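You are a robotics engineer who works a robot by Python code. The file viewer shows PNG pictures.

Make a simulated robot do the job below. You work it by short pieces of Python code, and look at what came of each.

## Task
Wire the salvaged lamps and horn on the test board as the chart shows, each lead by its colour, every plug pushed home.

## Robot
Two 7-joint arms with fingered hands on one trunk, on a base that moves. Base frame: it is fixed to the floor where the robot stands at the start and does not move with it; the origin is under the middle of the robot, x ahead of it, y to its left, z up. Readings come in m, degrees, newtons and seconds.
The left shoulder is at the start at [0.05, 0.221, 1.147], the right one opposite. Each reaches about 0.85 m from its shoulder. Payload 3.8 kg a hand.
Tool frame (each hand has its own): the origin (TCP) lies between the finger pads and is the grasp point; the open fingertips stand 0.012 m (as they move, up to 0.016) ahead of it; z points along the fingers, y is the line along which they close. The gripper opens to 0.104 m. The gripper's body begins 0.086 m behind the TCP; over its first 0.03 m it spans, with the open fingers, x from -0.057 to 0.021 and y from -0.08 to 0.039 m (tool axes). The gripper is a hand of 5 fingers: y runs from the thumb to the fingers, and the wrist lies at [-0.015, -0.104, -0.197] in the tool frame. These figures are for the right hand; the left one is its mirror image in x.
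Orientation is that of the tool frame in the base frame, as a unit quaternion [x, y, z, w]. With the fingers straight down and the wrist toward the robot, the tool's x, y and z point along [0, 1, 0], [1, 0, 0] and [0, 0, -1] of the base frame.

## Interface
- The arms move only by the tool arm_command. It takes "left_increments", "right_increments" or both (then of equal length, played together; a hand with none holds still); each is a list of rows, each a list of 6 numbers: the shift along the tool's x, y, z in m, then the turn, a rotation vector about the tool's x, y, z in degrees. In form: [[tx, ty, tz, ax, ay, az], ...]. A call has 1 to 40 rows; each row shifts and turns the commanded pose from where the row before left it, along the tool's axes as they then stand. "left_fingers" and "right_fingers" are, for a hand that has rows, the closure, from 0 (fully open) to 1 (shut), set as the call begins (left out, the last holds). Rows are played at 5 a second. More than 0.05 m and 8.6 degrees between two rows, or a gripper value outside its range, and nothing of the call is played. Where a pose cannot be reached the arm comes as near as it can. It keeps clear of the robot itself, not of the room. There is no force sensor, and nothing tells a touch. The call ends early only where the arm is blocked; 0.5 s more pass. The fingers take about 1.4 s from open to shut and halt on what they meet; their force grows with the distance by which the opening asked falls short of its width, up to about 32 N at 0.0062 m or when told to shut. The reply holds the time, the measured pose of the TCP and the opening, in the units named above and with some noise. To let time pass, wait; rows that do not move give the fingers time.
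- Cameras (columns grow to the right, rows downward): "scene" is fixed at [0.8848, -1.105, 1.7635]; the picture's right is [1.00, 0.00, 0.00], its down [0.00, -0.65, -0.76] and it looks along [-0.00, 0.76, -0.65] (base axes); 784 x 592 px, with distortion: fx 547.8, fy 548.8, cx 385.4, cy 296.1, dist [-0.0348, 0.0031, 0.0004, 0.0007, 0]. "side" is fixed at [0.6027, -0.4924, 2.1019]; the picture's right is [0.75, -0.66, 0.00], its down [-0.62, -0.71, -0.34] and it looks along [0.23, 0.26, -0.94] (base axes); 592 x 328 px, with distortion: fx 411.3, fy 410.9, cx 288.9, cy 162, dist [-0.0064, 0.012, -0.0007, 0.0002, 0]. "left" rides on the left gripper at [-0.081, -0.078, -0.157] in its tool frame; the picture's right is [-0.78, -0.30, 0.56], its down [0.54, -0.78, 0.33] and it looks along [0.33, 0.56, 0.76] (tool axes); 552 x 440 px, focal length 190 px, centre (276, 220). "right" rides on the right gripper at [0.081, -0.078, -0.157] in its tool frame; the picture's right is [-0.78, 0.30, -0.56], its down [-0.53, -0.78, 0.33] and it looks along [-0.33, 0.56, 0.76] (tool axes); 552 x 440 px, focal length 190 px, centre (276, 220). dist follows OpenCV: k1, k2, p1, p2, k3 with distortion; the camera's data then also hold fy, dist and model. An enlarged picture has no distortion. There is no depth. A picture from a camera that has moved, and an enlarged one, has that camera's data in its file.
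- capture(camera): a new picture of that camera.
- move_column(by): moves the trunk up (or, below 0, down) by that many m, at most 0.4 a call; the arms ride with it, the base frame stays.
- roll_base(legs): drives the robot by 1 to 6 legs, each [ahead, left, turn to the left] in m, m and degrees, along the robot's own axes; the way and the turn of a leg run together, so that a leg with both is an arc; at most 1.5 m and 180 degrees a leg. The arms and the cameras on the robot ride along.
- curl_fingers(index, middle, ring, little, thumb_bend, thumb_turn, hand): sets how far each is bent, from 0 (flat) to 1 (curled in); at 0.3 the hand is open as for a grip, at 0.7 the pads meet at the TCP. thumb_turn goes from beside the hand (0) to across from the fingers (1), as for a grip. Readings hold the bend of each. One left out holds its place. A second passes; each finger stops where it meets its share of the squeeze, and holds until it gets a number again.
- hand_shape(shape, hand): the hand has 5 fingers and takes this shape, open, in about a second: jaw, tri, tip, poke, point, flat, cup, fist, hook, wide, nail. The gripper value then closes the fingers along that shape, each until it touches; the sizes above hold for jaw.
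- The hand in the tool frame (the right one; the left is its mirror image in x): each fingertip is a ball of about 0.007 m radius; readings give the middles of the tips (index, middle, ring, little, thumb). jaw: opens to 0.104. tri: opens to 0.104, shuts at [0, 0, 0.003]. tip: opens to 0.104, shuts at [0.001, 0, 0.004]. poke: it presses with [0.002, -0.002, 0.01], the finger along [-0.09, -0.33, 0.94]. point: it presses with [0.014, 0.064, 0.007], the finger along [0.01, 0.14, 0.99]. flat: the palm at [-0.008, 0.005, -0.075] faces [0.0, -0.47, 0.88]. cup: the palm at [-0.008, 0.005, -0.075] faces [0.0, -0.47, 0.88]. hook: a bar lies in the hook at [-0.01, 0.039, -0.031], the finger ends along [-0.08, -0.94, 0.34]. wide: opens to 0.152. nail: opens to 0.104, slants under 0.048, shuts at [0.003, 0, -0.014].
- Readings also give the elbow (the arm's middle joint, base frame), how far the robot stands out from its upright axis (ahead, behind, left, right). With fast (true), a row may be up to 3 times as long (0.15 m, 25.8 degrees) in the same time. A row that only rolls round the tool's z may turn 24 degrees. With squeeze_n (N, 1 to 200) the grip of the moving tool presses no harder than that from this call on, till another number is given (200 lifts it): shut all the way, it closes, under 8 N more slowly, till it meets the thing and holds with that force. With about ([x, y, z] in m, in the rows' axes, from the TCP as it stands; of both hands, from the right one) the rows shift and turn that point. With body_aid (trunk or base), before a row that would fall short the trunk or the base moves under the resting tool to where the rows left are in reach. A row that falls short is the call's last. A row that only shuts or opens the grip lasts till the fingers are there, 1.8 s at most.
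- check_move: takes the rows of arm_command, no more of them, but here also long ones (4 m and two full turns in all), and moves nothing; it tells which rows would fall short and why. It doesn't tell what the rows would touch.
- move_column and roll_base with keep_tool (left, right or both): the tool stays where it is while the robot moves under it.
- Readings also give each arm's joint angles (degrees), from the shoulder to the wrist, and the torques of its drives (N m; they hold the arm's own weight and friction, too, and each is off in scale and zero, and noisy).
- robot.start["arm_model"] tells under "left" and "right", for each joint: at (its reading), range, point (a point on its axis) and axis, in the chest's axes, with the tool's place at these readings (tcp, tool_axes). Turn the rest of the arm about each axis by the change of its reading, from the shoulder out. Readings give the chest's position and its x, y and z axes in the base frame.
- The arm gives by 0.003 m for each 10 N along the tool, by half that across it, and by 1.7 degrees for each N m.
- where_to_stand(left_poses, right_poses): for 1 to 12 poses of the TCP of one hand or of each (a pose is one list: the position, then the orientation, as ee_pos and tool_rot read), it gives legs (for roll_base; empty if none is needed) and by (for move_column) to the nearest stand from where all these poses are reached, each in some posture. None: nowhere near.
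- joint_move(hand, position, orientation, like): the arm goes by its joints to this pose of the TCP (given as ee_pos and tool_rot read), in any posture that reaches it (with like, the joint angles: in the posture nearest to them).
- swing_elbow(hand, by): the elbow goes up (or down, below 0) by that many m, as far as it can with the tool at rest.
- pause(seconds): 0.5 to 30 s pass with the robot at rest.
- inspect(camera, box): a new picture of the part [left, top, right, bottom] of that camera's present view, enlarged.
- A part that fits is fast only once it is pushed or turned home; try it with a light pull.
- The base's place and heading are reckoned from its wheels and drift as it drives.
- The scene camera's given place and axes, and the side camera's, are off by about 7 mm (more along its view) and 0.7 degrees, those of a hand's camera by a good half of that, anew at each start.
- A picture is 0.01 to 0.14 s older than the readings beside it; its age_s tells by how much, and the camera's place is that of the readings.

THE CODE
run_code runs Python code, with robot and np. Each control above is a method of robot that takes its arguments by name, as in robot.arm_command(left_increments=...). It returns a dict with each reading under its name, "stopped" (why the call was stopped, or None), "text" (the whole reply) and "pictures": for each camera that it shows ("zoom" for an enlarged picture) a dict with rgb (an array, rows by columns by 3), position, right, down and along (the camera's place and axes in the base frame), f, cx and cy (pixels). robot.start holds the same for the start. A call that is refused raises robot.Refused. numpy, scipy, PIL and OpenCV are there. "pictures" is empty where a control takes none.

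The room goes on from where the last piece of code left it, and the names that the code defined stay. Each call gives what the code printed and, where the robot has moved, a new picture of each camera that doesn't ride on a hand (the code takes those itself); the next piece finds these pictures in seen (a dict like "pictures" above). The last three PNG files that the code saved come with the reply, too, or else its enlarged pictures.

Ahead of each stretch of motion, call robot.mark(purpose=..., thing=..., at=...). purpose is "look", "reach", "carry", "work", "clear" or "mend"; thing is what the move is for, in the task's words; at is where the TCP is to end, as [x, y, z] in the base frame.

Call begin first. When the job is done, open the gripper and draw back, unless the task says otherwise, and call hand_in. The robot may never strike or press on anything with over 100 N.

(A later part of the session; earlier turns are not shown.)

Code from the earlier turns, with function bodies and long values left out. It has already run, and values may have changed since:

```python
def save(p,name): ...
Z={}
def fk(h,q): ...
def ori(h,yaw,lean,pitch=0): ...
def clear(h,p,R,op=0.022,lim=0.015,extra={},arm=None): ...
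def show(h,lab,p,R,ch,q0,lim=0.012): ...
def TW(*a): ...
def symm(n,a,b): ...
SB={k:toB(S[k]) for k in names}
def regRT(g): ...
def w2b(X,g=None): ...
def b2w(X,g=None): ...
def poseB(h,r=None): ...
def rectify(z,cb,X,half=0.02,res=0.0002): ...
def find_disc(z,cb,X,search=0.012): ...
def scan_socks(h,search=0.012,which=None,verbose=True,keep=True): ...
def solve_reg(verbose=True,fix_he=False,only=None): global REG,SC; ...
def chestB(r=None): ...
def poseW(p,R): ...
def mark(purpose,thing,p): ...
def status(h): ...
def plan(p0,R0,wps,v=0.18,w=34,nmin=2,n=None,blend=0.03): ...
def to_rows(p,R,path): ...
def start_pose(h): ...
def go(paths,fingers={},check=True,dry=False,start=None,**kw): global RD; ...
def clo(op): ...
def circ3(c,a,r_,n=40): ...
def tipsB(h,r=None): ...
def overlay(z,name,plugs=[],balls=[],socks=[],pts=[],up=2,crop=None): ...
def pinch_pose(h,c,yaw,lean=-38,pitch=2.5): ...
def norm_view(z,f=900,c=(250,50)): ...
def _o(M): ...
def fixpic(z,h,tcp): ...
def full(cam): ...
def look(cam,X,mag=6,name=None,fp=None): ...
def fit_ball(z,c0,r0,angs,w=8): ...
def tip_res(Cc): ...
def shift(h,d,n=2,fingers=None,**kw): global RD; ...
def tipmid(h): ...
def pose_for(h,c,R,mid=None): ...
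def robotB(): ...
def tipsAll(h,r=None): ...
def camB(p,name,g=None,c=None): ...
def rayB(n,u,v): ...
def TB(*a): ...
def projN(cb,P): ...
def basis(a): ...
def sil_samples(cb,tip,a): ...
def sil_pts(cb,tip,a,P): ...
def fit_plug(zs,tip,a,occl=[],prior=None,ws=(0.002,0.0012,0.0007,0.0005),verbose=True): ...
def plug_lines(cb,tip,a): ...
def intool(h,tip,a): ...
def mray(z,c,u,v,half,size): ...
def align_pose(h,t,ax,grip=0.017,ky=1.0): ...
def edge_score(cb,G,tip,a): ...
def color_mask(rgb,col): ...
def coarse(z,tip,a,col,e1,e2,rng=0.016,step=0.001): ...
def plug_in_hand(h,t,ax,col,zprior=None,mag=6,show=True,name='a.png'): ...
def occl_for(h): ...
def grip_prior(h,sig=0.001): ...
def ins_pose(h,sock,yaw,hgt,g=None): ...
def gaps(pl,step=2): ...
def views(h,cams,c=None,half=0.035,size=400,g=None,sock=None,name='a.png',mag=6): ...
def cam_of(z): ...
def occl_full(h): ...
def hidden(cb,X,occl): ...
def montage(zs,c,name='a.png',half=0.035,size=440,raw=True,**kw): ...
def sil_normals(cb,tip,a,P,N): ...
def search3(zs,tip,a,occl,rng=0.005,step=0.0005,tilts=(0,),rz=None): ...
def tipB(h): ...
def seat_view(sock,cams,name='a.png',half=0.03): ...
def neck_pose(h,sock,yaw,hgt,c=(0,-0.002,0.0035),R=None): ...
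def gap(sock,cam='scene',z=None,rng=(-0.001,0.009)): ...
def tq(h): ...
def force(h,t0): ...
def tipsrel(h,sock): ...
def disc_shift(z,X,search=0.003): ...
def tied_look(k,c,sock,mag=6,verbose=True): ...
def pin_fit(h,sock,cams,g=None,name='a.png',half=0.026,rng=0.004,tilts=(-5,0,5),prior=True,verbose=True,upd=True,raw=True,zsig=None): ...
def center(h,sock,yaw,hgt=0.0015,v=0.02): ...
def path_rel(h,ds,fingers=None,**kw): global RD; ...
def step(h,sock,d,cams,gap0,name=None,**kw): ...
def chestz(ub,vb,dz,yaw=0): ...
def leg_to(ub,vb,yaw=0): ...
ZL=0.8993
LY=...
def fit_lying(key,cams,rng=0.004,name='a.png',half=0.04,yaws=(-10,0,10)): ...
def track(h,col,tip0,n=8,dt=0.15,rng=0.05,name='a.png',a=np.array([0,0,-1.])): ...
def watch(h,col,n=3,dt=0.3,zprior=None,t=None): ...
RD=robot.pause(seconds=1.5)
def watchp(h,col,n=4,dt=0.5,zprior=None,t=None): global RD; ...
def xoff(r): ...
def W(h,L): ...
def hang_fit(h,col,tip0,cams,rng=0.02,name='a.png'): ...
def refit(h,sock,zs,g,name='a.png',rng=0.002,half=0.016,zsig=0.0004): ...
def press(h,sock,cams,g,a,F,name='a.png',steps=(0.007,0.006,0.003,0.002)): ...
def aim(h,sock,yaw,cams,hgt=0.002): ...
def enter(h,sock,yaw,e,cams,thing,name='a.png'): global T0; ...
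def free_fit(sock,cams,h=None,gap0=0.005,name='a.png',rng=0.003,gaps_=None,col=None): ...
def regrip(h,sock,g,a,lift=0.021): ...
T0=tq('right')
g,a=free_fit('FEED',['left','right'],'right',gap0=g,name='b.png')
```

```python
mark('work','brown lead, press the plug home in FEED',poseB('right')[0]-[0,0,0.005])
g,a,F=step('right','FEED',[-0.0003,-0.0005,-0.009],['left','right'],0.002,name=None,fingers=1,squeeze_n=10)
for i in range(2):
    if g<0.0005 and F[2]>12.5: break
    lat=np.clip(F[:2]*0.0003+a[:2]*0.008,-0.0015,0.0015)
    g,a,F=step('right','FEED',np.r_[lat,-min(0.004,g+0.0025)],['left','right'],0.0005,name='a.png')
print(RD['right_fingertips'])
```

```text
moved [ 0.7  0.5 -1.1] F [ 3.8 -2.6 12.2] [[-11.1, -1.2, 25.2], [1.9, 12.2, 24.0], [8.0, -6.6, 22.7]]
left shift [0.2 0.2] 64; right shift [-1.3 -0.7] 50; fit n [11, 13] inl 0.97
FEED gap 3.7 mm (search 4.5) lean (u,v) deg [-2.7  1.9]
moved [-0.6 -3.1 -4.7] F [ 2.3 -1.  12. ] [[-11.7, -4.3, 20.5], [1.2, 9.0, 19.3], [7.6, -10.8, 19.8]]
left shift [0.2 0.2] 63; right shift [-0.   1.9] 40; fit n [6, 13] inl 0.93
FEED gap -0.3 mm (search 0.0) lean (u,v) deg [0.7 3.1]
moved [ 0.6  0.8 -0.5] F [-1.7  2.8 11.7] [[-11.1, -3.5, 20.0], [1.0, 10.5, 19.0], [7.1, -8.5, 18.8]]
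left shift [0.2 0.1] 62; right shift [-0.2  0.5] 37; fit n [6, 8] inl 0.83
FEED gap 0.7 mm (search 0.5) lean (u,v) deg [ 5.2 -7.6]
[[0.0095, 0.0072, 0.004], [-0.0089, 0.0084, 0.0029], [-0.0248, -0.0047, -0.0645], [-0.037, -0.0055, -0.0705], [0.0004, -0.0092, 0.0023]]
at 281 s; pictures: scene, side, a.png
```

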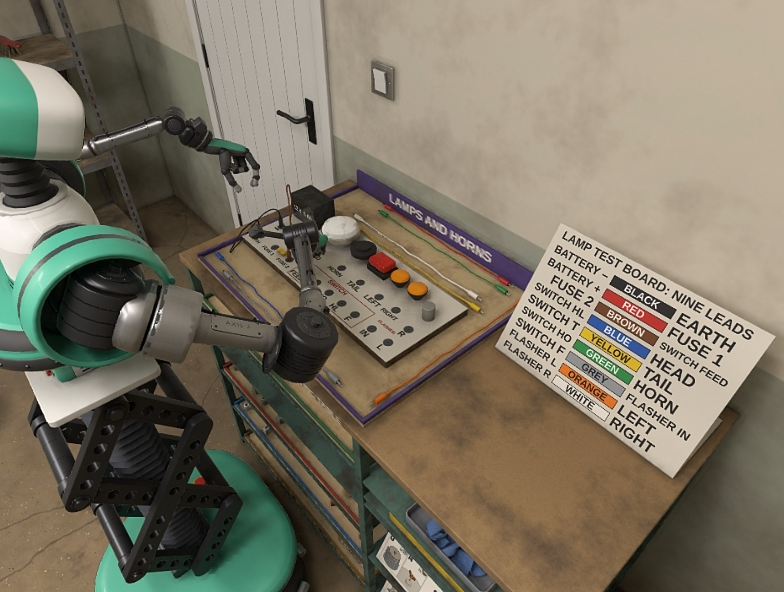

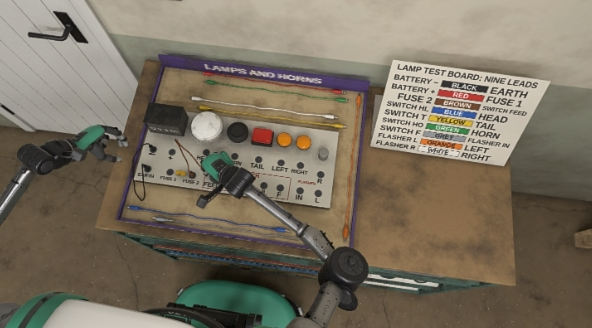

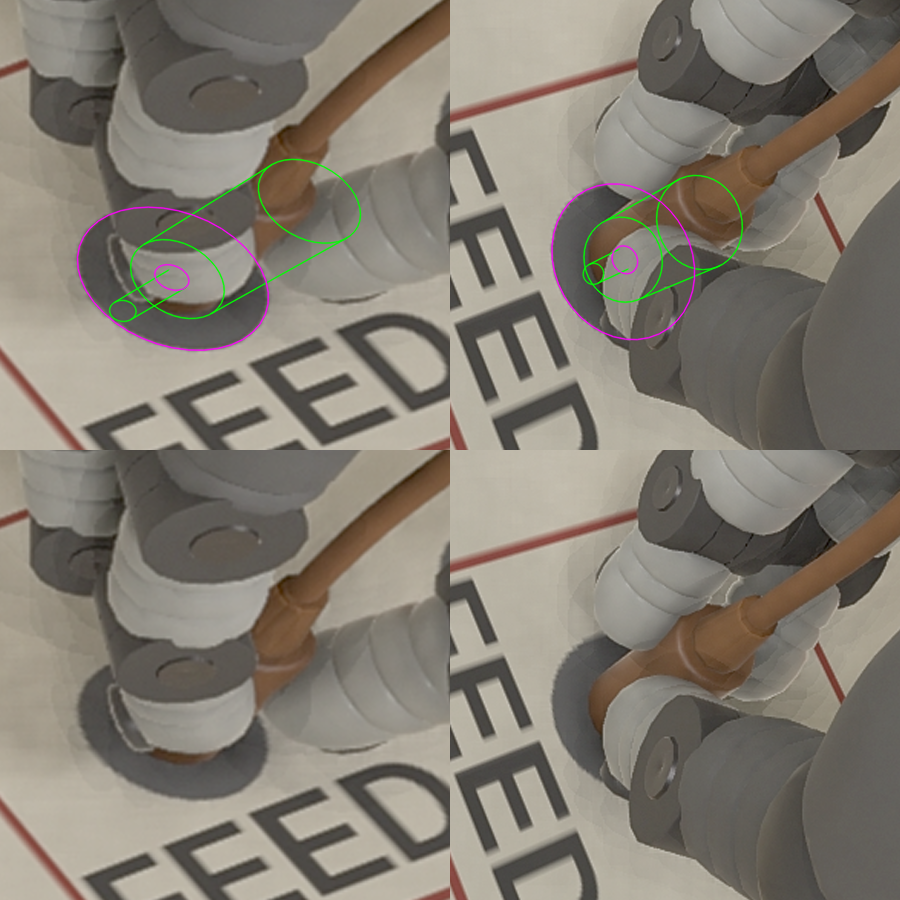

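```python
mark('work','brown lead, light pull on the plug in FEED',poseB('right')[0]+[0,0,0.001])
shift('right',[0,0.0008,0.0112],n=3,fingers=1,squeeze_n=6); print(force('right',T0).round(1),tipsrel('right','FEED'))
mark('clear','brown lead in FEED',poseB('right')[0]+[0,0,0.05])
shift('right',[0,0,0],n=1,fingers=clo(0.028)); print(RD['right_opening'],tipsrel('right','FEED'))
g,a=free_fit('FEED',['left','right'],'right',gap0=0.0005,name='a.png')
z=full('left'); save(z,'b.png'); Z['l30']=z
zs=[look('scene',np.array([0.17,0,1.03]),3,'s30'),look('side',np.array([0.17,0,1.03]),3,'d30')]
```

```text
[-0.2 -0.2  1.1] [[-10.3, -2.7, 21.2], [1.2, 12.2, 19.6], [8.3, -8.1, 20.0]]
0.026 [[-19.0, 8.2, 22.1], [-6.8, 20.1, 20.7], [17.6, -16.7, 18.7]]
left shift [-0.2  0.2] 52; right shift [-0.7 -0.4] 56; fit n [21, 20] inl 0.94
FEED gap -0.4 mm (search -0.5) lean (u,v) deg [ 0.4 -0. ]
at 284 s; pictures: scene, side, b.png, s30.png, d30.png
```

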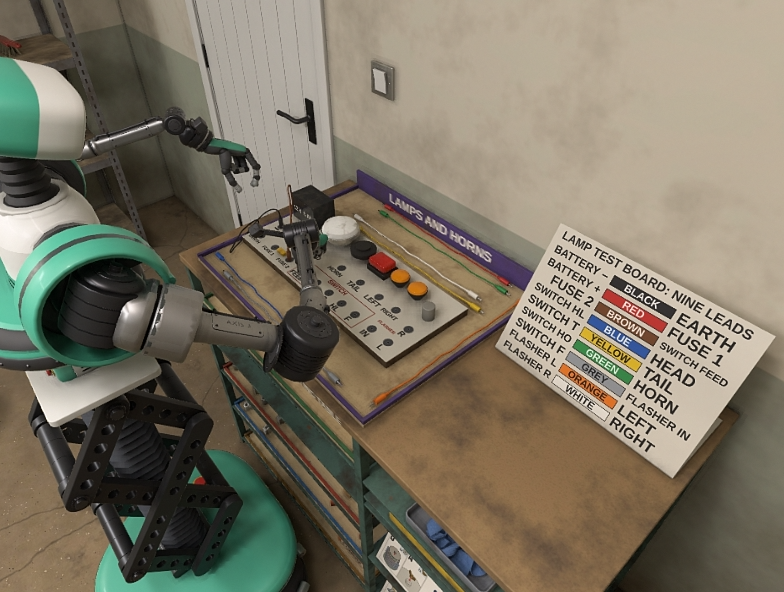

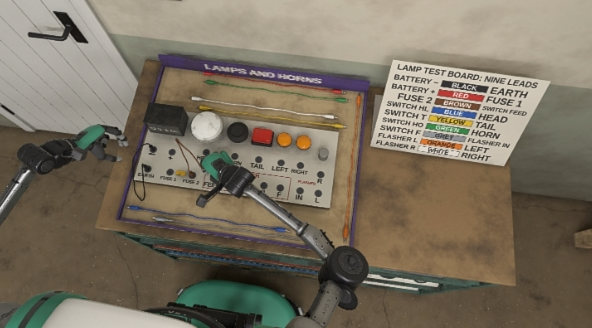

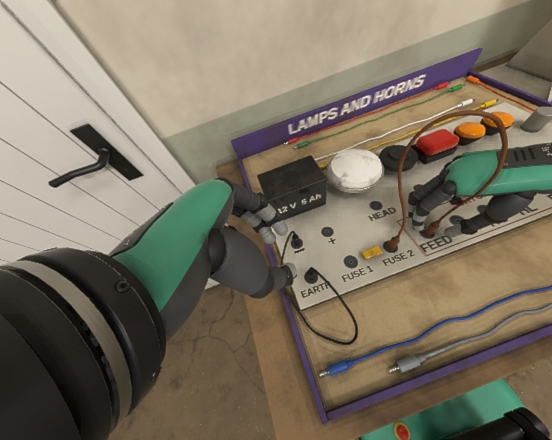

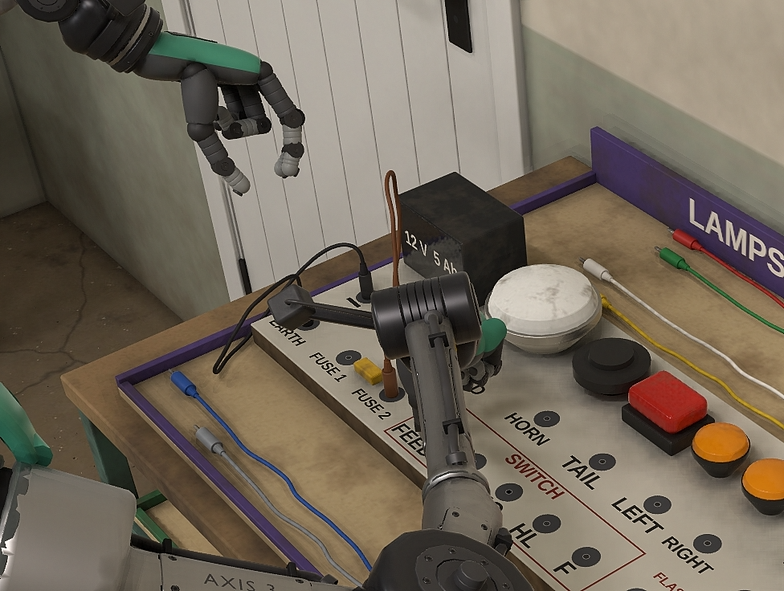

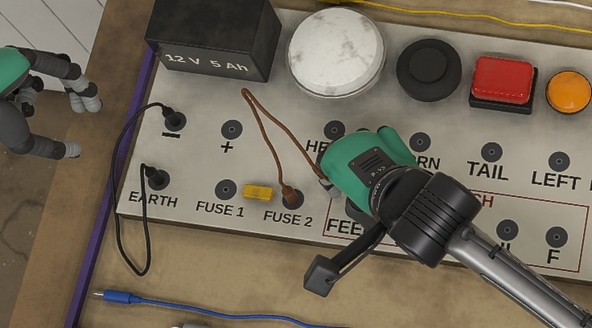

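```python
print(TB(('s30',390,171),('d30',245,91)))
try: print(TB(('s30',390,171),('l30',470,112)))
except Exception as e: print(e)
status('right'); print(poseB('right')[1].round(2))
```

```text
(array([0.1353, 0.0308, 1.1193]), np.float64(0.3))
(array([0.1487, 0.0216, 1.1268]), np.float64(1.8))
right p [ 0.2065 -0.0009  0.9382] q [58.0, 28.0, -74.5, 93.5, 53.4, -47.5, 21.0] elb [ 0.594 -0.243  1.137] op 0.026 tips [0.0084, 0.0213, 0.0045] [0.0003, -0.0222, 0.0028] stop None
[[-0.69 -0.7  -0.15]
 [-0.71  0.7  -0.02]
 [ 0.12  0.09 -0.99]]
at 284 s; pictures: none, as the robot has not moved
```

```python
p,R=poseB('right')
gc=LY['greyR'][0]-LY['greyR'][1]*0.0265; gc=np.array([0.5162,-0.1397,ZL])
op=0.030; yt=-0.0235
hov=np.array([gc[0],-0.150-yt,0.9085+0.0035+0.016])
wr=[(p+[0.001,-0.001,0.047],R)]+W('right',[((0.19,-0.05,1.0),(65,0,0)),((0.185,-0.095,1.0),(70,8,0)),((0.26,-0.08,1.075),(45,-3,0)),((0.46,-0.12,1.01),(6,0,0))])+[(hov+[-0.004,0,0.025],ori('right',0,0)),(hov,ori('right',0,0))]
pL=poseB('left')
pl=go({'right':wr},v=0.14,w=34,blend=0.025,dry=True); pl['left']=[pL]*len(pl['right']); gaps(pl,3)
```

```text
CHECK 24 every row is in reach
right 
0.26/0.203 0.24/0.193 0.24/0.173 0.27/0.219 0.34/0.280 0.42/0.331 0.51/0.383 0.57/0.435 0.58/0.444
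at 284 s; pictures: scene, side
```

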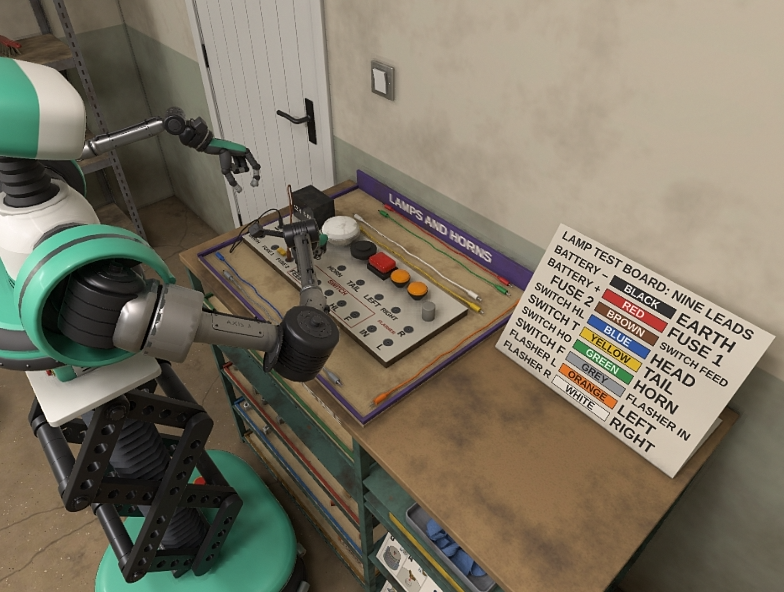

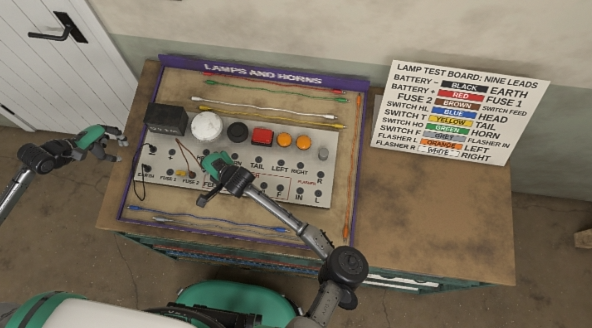

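```python
wr=[(p+[0.001,-0.001,0.047],R)]+W('right',[((0.19,-0.05,1.0),(65,0,0)),((0.185,-0.095,1.0),(70,8,0)),((0.23,-0.095,1.08),(45,0,0))])
mark('clear','brown lead (tip its loop to the front, off the free sockets)',wr[-1][0])
ok=go({'right':wr},v=0.11,w=34,blend=0.025); status('right')
z=full('left'); save(z,'b.png'); Z['l31']=z
zs=[look('scene',np.array([0.17,-0.03,0.98]),3,'s31'),look('side',np.array([0.17,-0.03,0.98]),3,'d31')]
```

```text
right p [ 0.231  -0.0953  1.0807] q [70.5, 34.6, -70.0, 122.3, 56.1, -75.7, 38.1] elb [ 0.628 -0.23   1.199] op 0.0287 tips [0.0085, 0.0209, 0.003] [0.0003, -0.0222, 0.0028] stop None
at 287 s; pictures: scene, side, b.png, s31.png, d31.png
```

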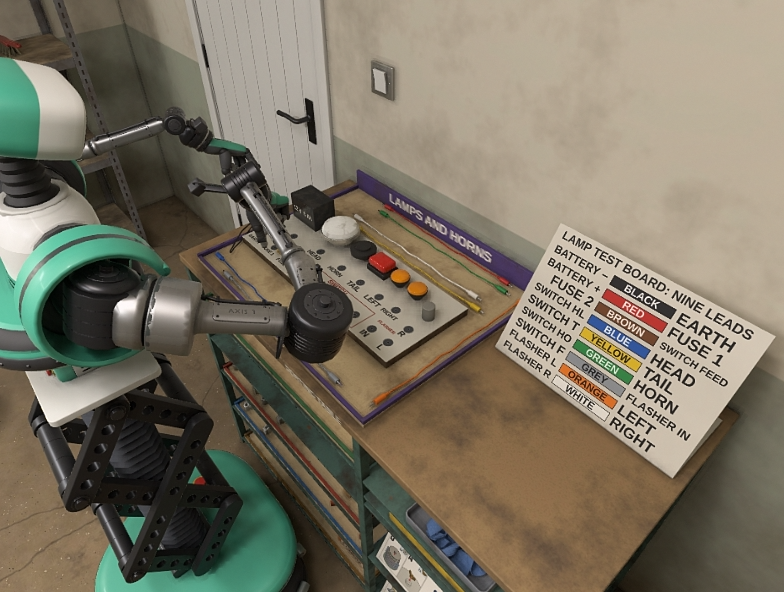

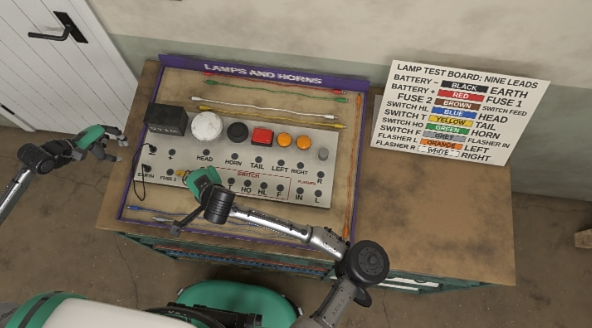

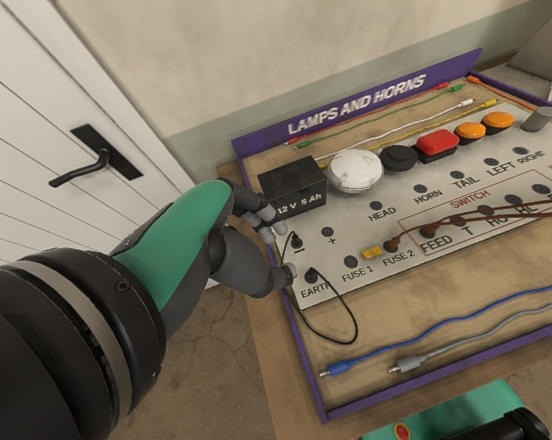

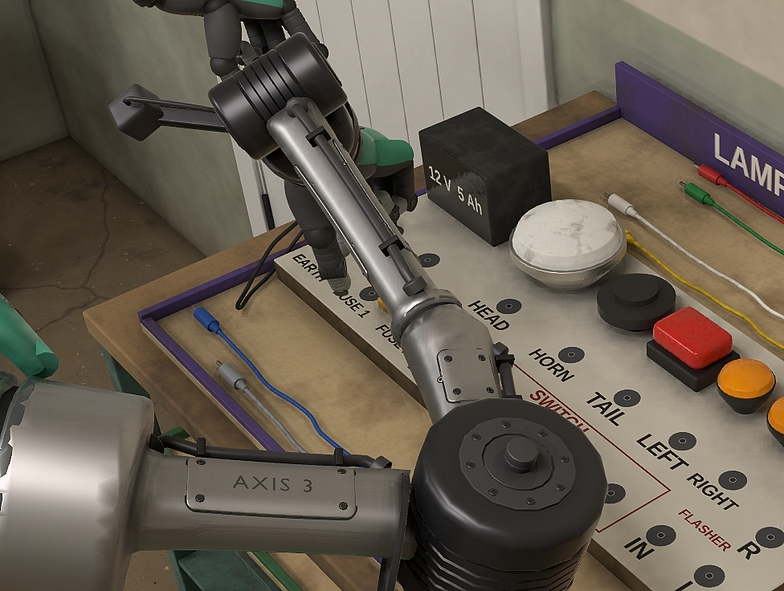

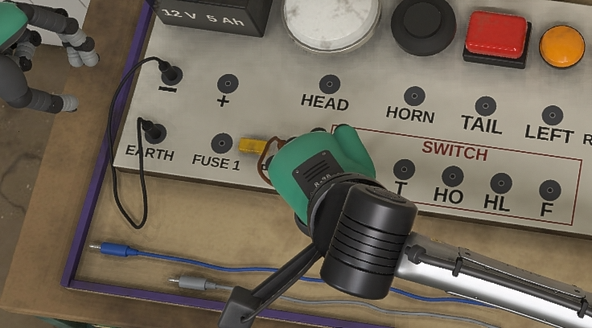

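```python
z=full('right'); save(z,'a.png'); Z['r31']=z
look('right',poseB('right')[0],2.5,'r31z')
```

```text
at 287 s; pictures: a.png, r31z.png
```

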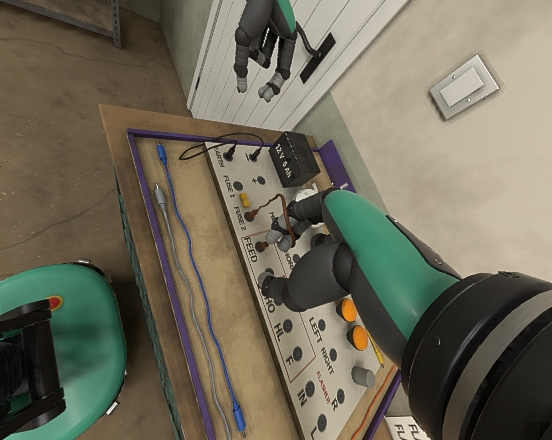

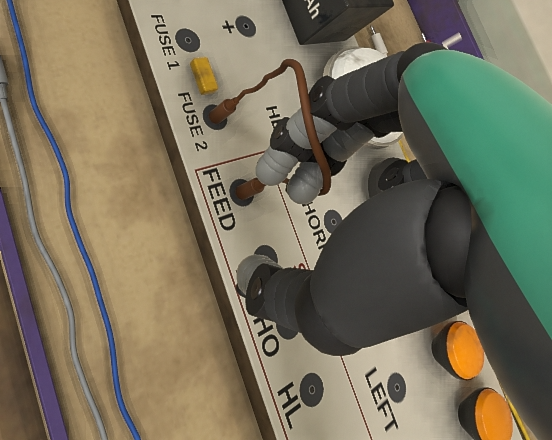

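```python
wr=W('right',[((0.20,-0.115,1.025),(35,0,3)),((0.185,-0.135,0.958),(20,0,10))])
mark('mend','brown lead (lay its loop down at the front)',wr[-1][0])
ok=go({'right':wr},fingers={'right':clo(0.05)},v=0.09,w=30,blend=0.03); status('right')
z=full('left'); save(z,'b.png'); look('right',poseB('right')[0],2,'r32z'); look('scene',np.array([0.17,-0.06,0.96]),4,'s32')
```

```text
right p [ 0.185  -0.1379  0.9556] q [54.1, 23.6, -88.1, 123.0, 8.0, -84.9, 75.3] elb [ 0.575 -0.251  1.113] op 0.0495 tips [0.0081, 0.031, 0.0027] [-0.0001, -0.0325, 0.0033] stop None
at 290 s; pictures: scene, side, b.png, r32z.png, s32.png
```

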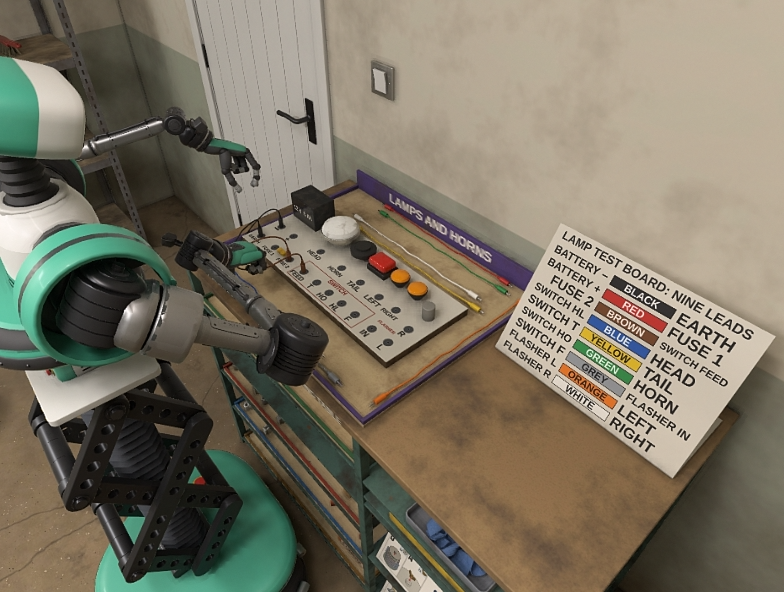

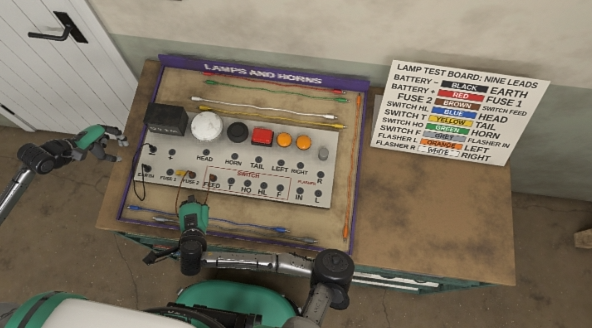

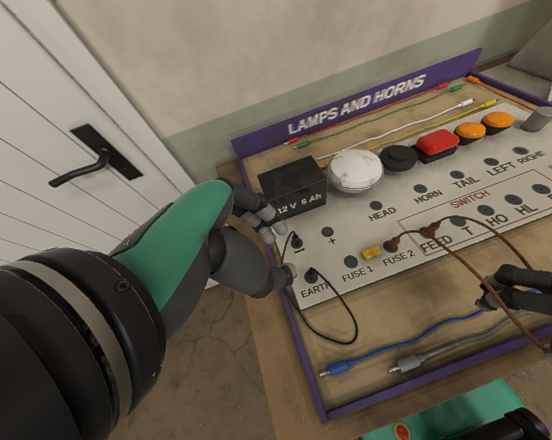

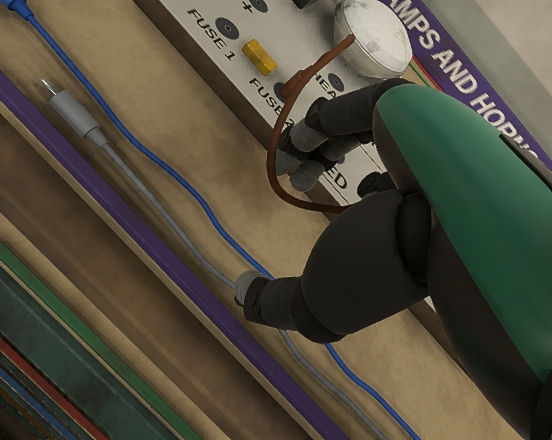

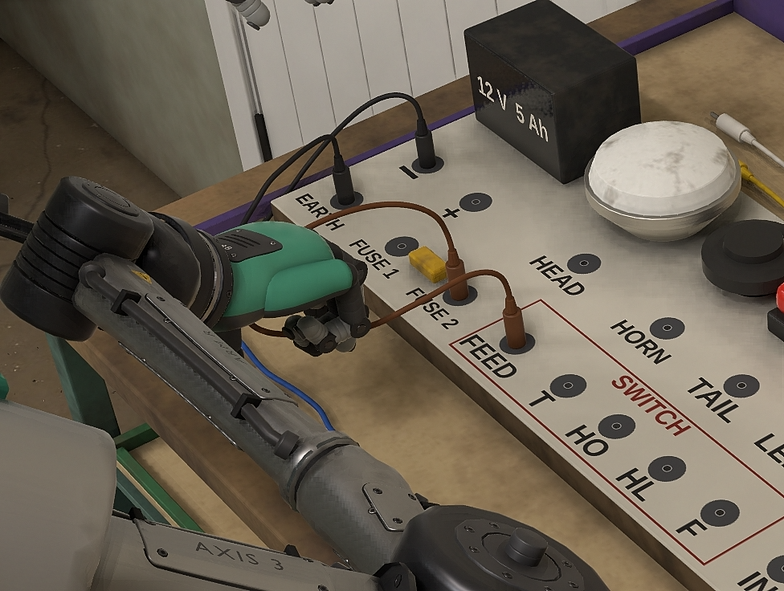

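```python
p,R=poseB('right'); T=tipsAll('right'); print(np.round(T,3))
zs=[look('scene',p+[0.02,0.02,0.03],6),look('left',p+[0,0.03,0.02],4),look('right',p+[0,0.02,0.01],3)]
montage(zs,p+[0.01,0.015,0.02],half=0.075,size=470,balls=list(T))
```

```text
[[ 0.167 -0.112  0.958]
 [ 0.182 -0.105  0.957]
 [ 0.214 -0.145  1.009]
 [ 0.226 -0.144  1.015]
 [ 0.196 -0.167  0.947]]
at 290 s; pictures: a.png
```

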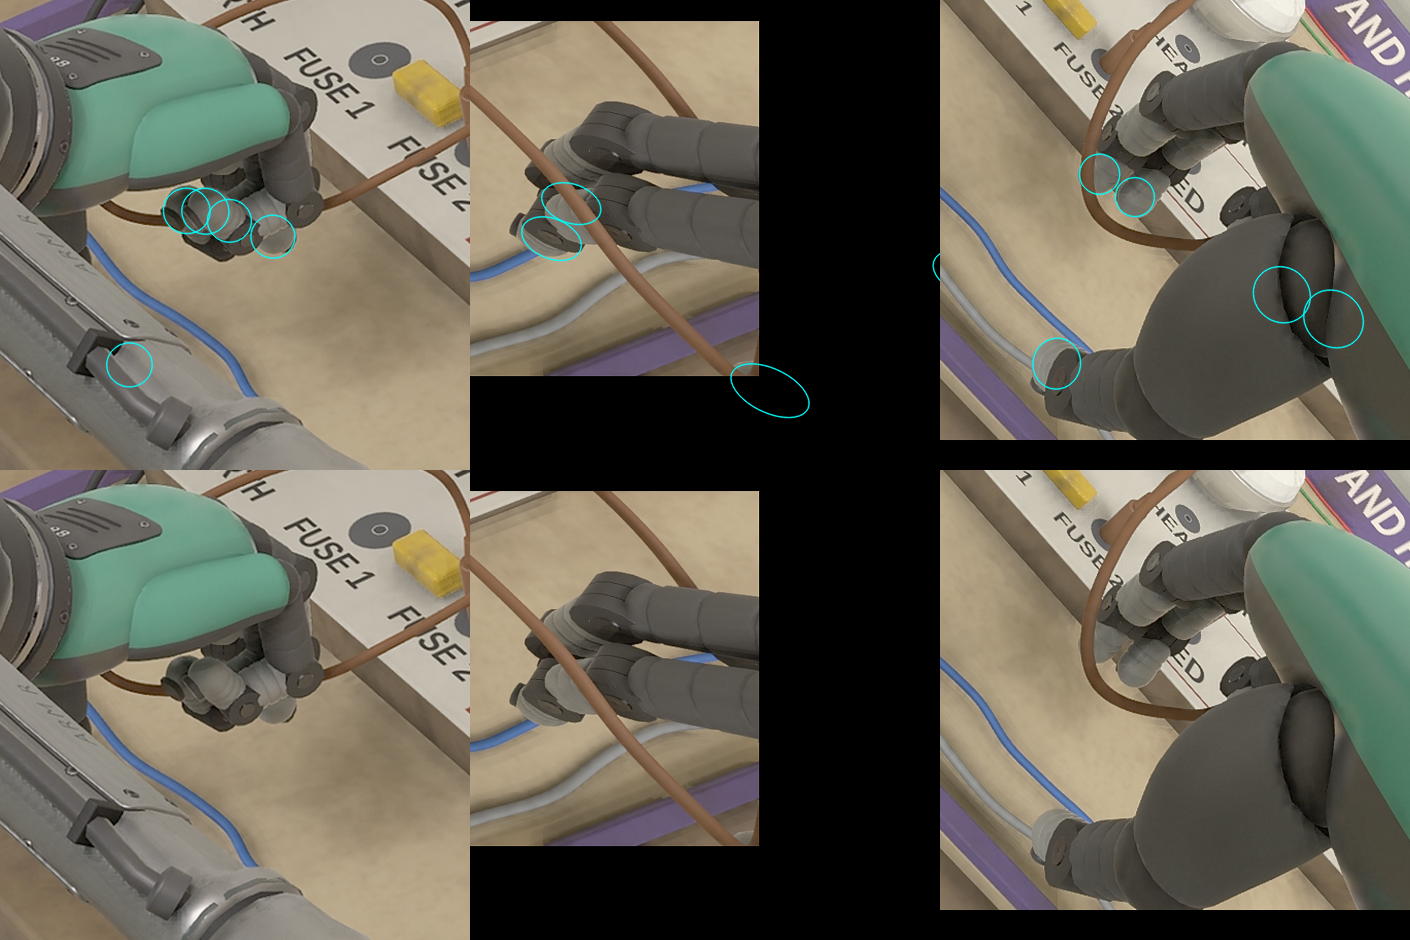

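```python
wr=W('right',[((0.185,-0.132,1.02),(20,0,10)),((0.20,-0.13,1.06),(15,0,5))])
mark('clear','brown lead',wr[-1][0])
ok=go({'right':wr},fingers={'right':clo(0.05)},v=0.12,w=30,blend=0.03); status('right')
z=full('left'); save(z,'b.png'); look('right',poseB('right')[0],1.5,'r32z'); look('scene',np.array([0.17,-0.06,0.96]),4,'s32')
```

```text
right p [ 0.1999 -0.1288  1.0629] q [61.9, 20.1, -73.6, 127.1, 27.1, -100.9, 71.9] elb [ 0.559 -0.223  1.147] op 0.0495 tips [0.0081, 0.031, 0.0027] [-0.0001, -0.0325, 0.0033] stop None
at 292 s; pictures: scene, side, b.png, r32z.png, s32.png
```

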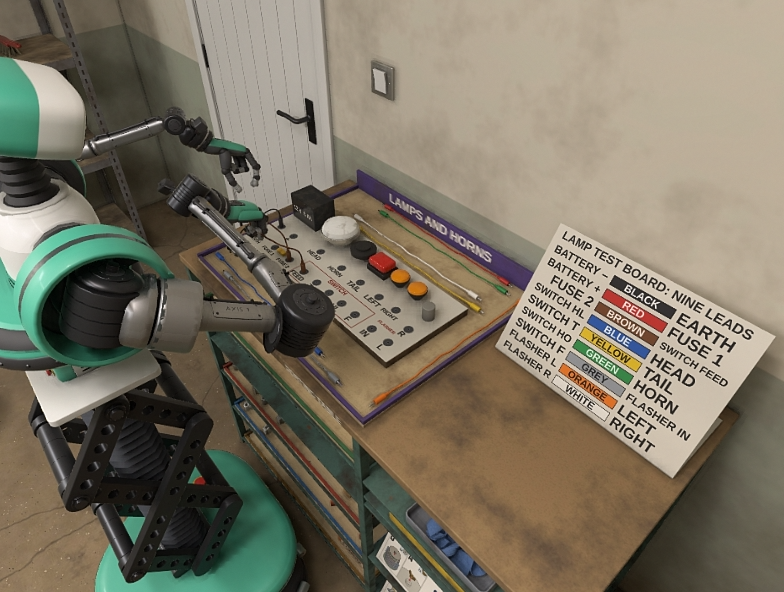

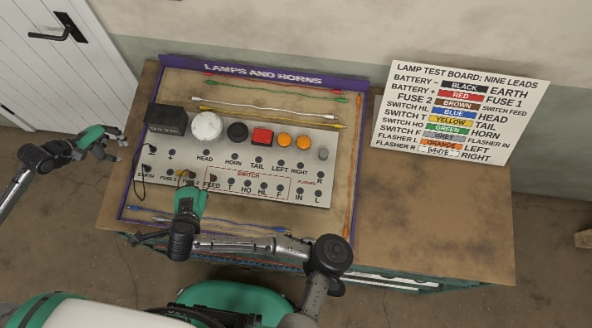

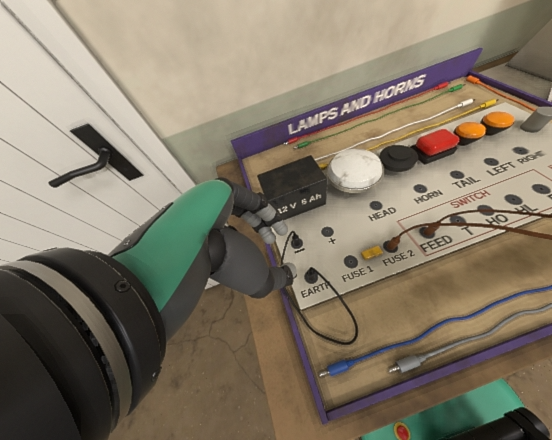

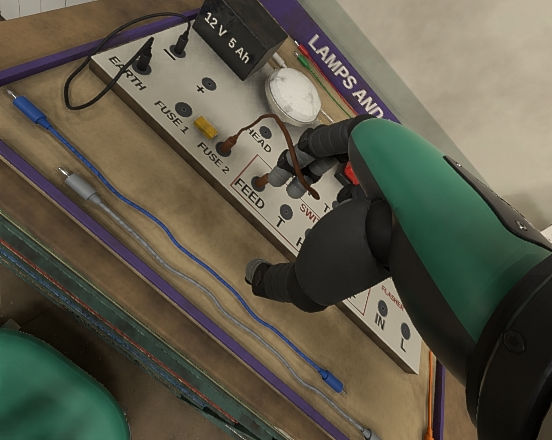

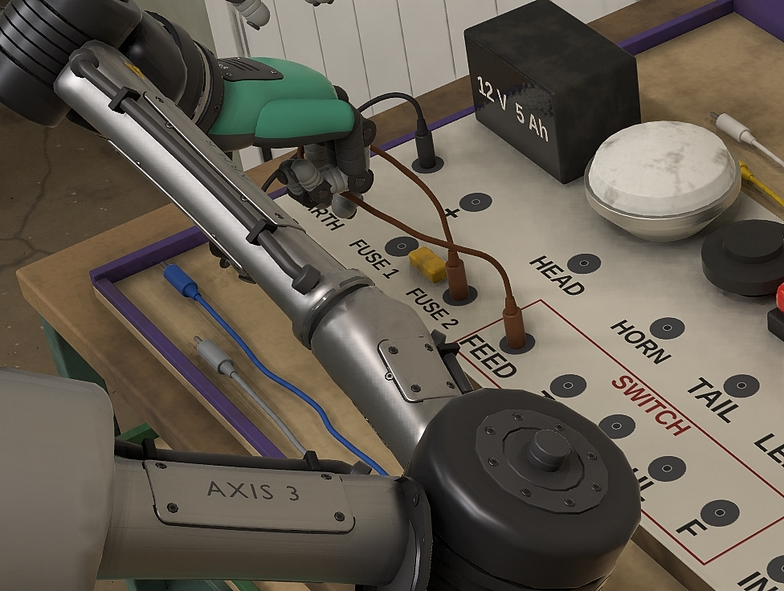

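```python
print(RD['trunk travel left (down, up)'])
wr=W('right',[((0.188,-0.062,1.082),(15,0,26)),((0.186,-0.066,1.17),(15,0,26))])
mark('mend','brown lead (draw the fingers out of its loop)',wr[-1][0])
ok=go({'right':wr},fingers={'right':clo(0.06)},v=0.08,w=30,blend=0.015); status('right')
z=full('left'); save(z,'b.png'); Z['l33']=z; look('right',poseB('right')[0],1.5,'r33z'); look('scene',np.array([0.17,-0.02,1.05]),3,'s33')
```

```text
[-0.35, 0.107]
right p [ 0.1861 -0.0661  1.1713] q [71.0, 19.0, -70.9, 126.2, 16.9, -97.3, 69.8] elb [ 0.553 -0.199  1.191] op 0.0591 tips [0.0083, 0.0366, 0.0035] [0.0003, -0.0389, 0.0034] stop None
at 294 s; pictures: scene, side, b.png, r33z.png, s33.png
```

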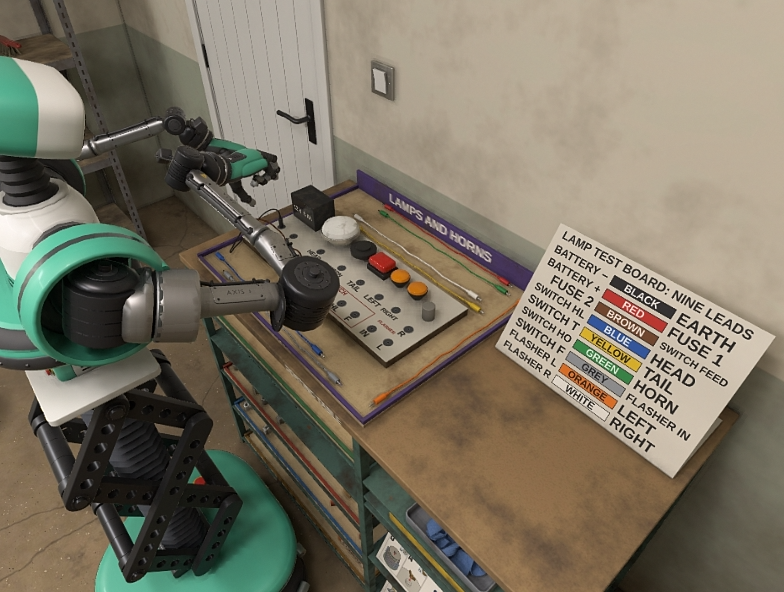

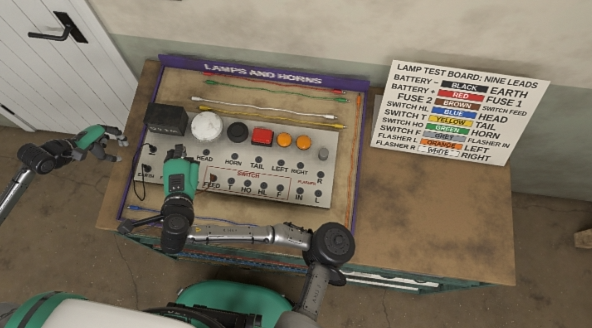

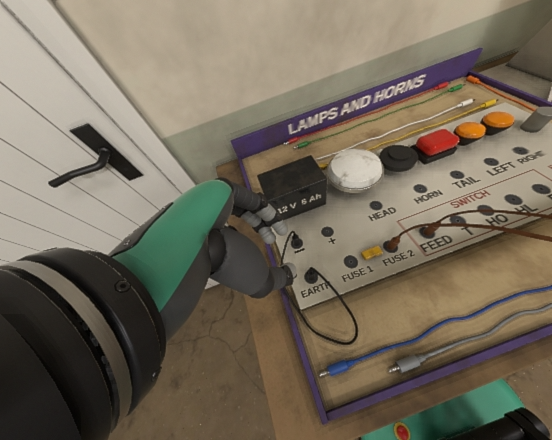

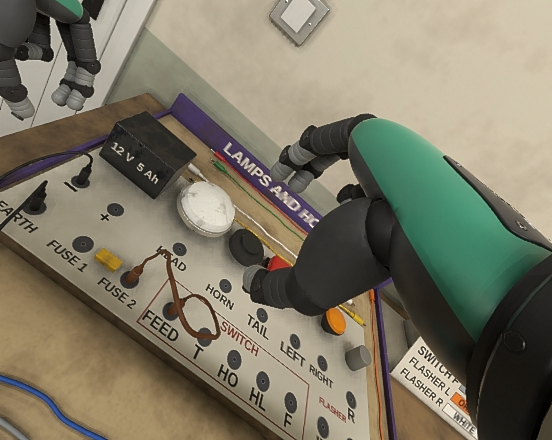

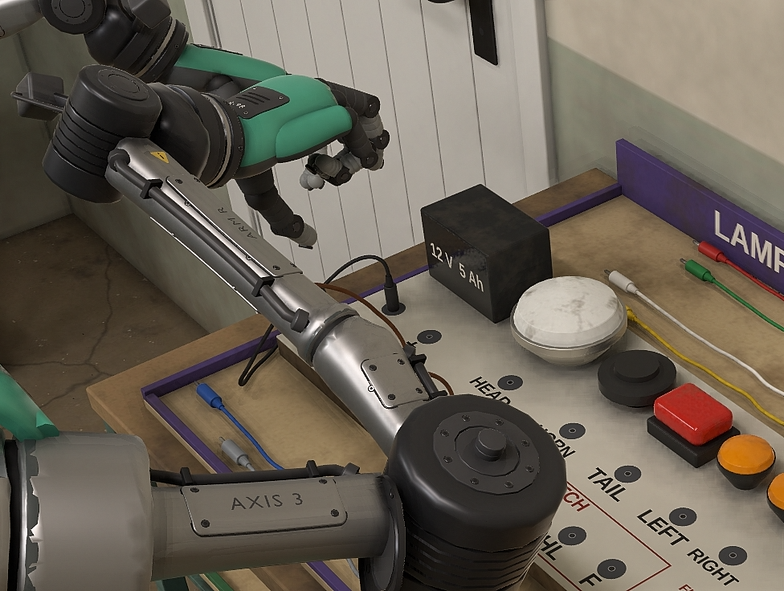

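```python
wr=W('right',[((0.33,-0.10,1.15),(10,0,12)),((0.49,-0.125,1.02),(2,0,2))])+[(hov+[-0.002,0,0.025],ori('right',0,0)),(hov,ori('right',0,0))]
mark('reach','grey lead, right plug',hov-[0,0,0.024])
ok=go({'right':wr},fingers={'right':clo(0.030)},v=0.17,w=34,blend=0.04); status('right')
T=np.array(tipsAll('right')); print(T[[0,1,4]].round(4))
gr=fit_lying('greyR',['right','scene'],rng=0.003,yaws=(0,))
zs=[look(k,gc+[0,0,0.01],5) for k in('right','scene')]
rim=[np.array([u,v,0.9015]) for u in(0.49,0.51,0.53,0.55) for v in(-0.1545,-0.163)]
montage(zs,gc+[0,0,0.012],name='b.png',half=0.04,size=600,plugs=[gr],balls=[T[0],T[1],T[4]],pts=rim,raw=False)
look('scene',np.array([0.17,-0.05,1.0]),3,'s34');
```

```text
CHECK 16 right hand would fall short: row 7, 8, 9, 10 (row 7: joint 4 at its end (1 is at the shoulder); short by 0.006 m and 0.0 degrees; another posture of the arm reaches the last pose; with body_aid the robot looks for a place from which the rows are in reach)
right 
right p [ 0.1861 -0.0661  1.1713] q [71.0, 19.0, -70.9, 126.2, 16.9, -97.3, 69.8] elb [ 0.553 -0.199  1.191] op 0.0591 tips [0.0083, 0.0366, 0.0035] [0.0003, -0.0389, 0.0034] stop None
[[ 0.1693 -0.0349  1.184 ]
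 [ 0.1863 -0.0296  1.1836]
 [ 0.1944 -0.0986  1.1512]]
fit n [38] inl 0.98
greyR tip [ 0.543  -0.1395  0.9   ] axis [1.    0.007 0.03 ] yaw 0.4 centre [ 0.5165 -0.1397  0.8993]
at 294 s; pictures: scene, side, a.png, b.png, s34.png
```

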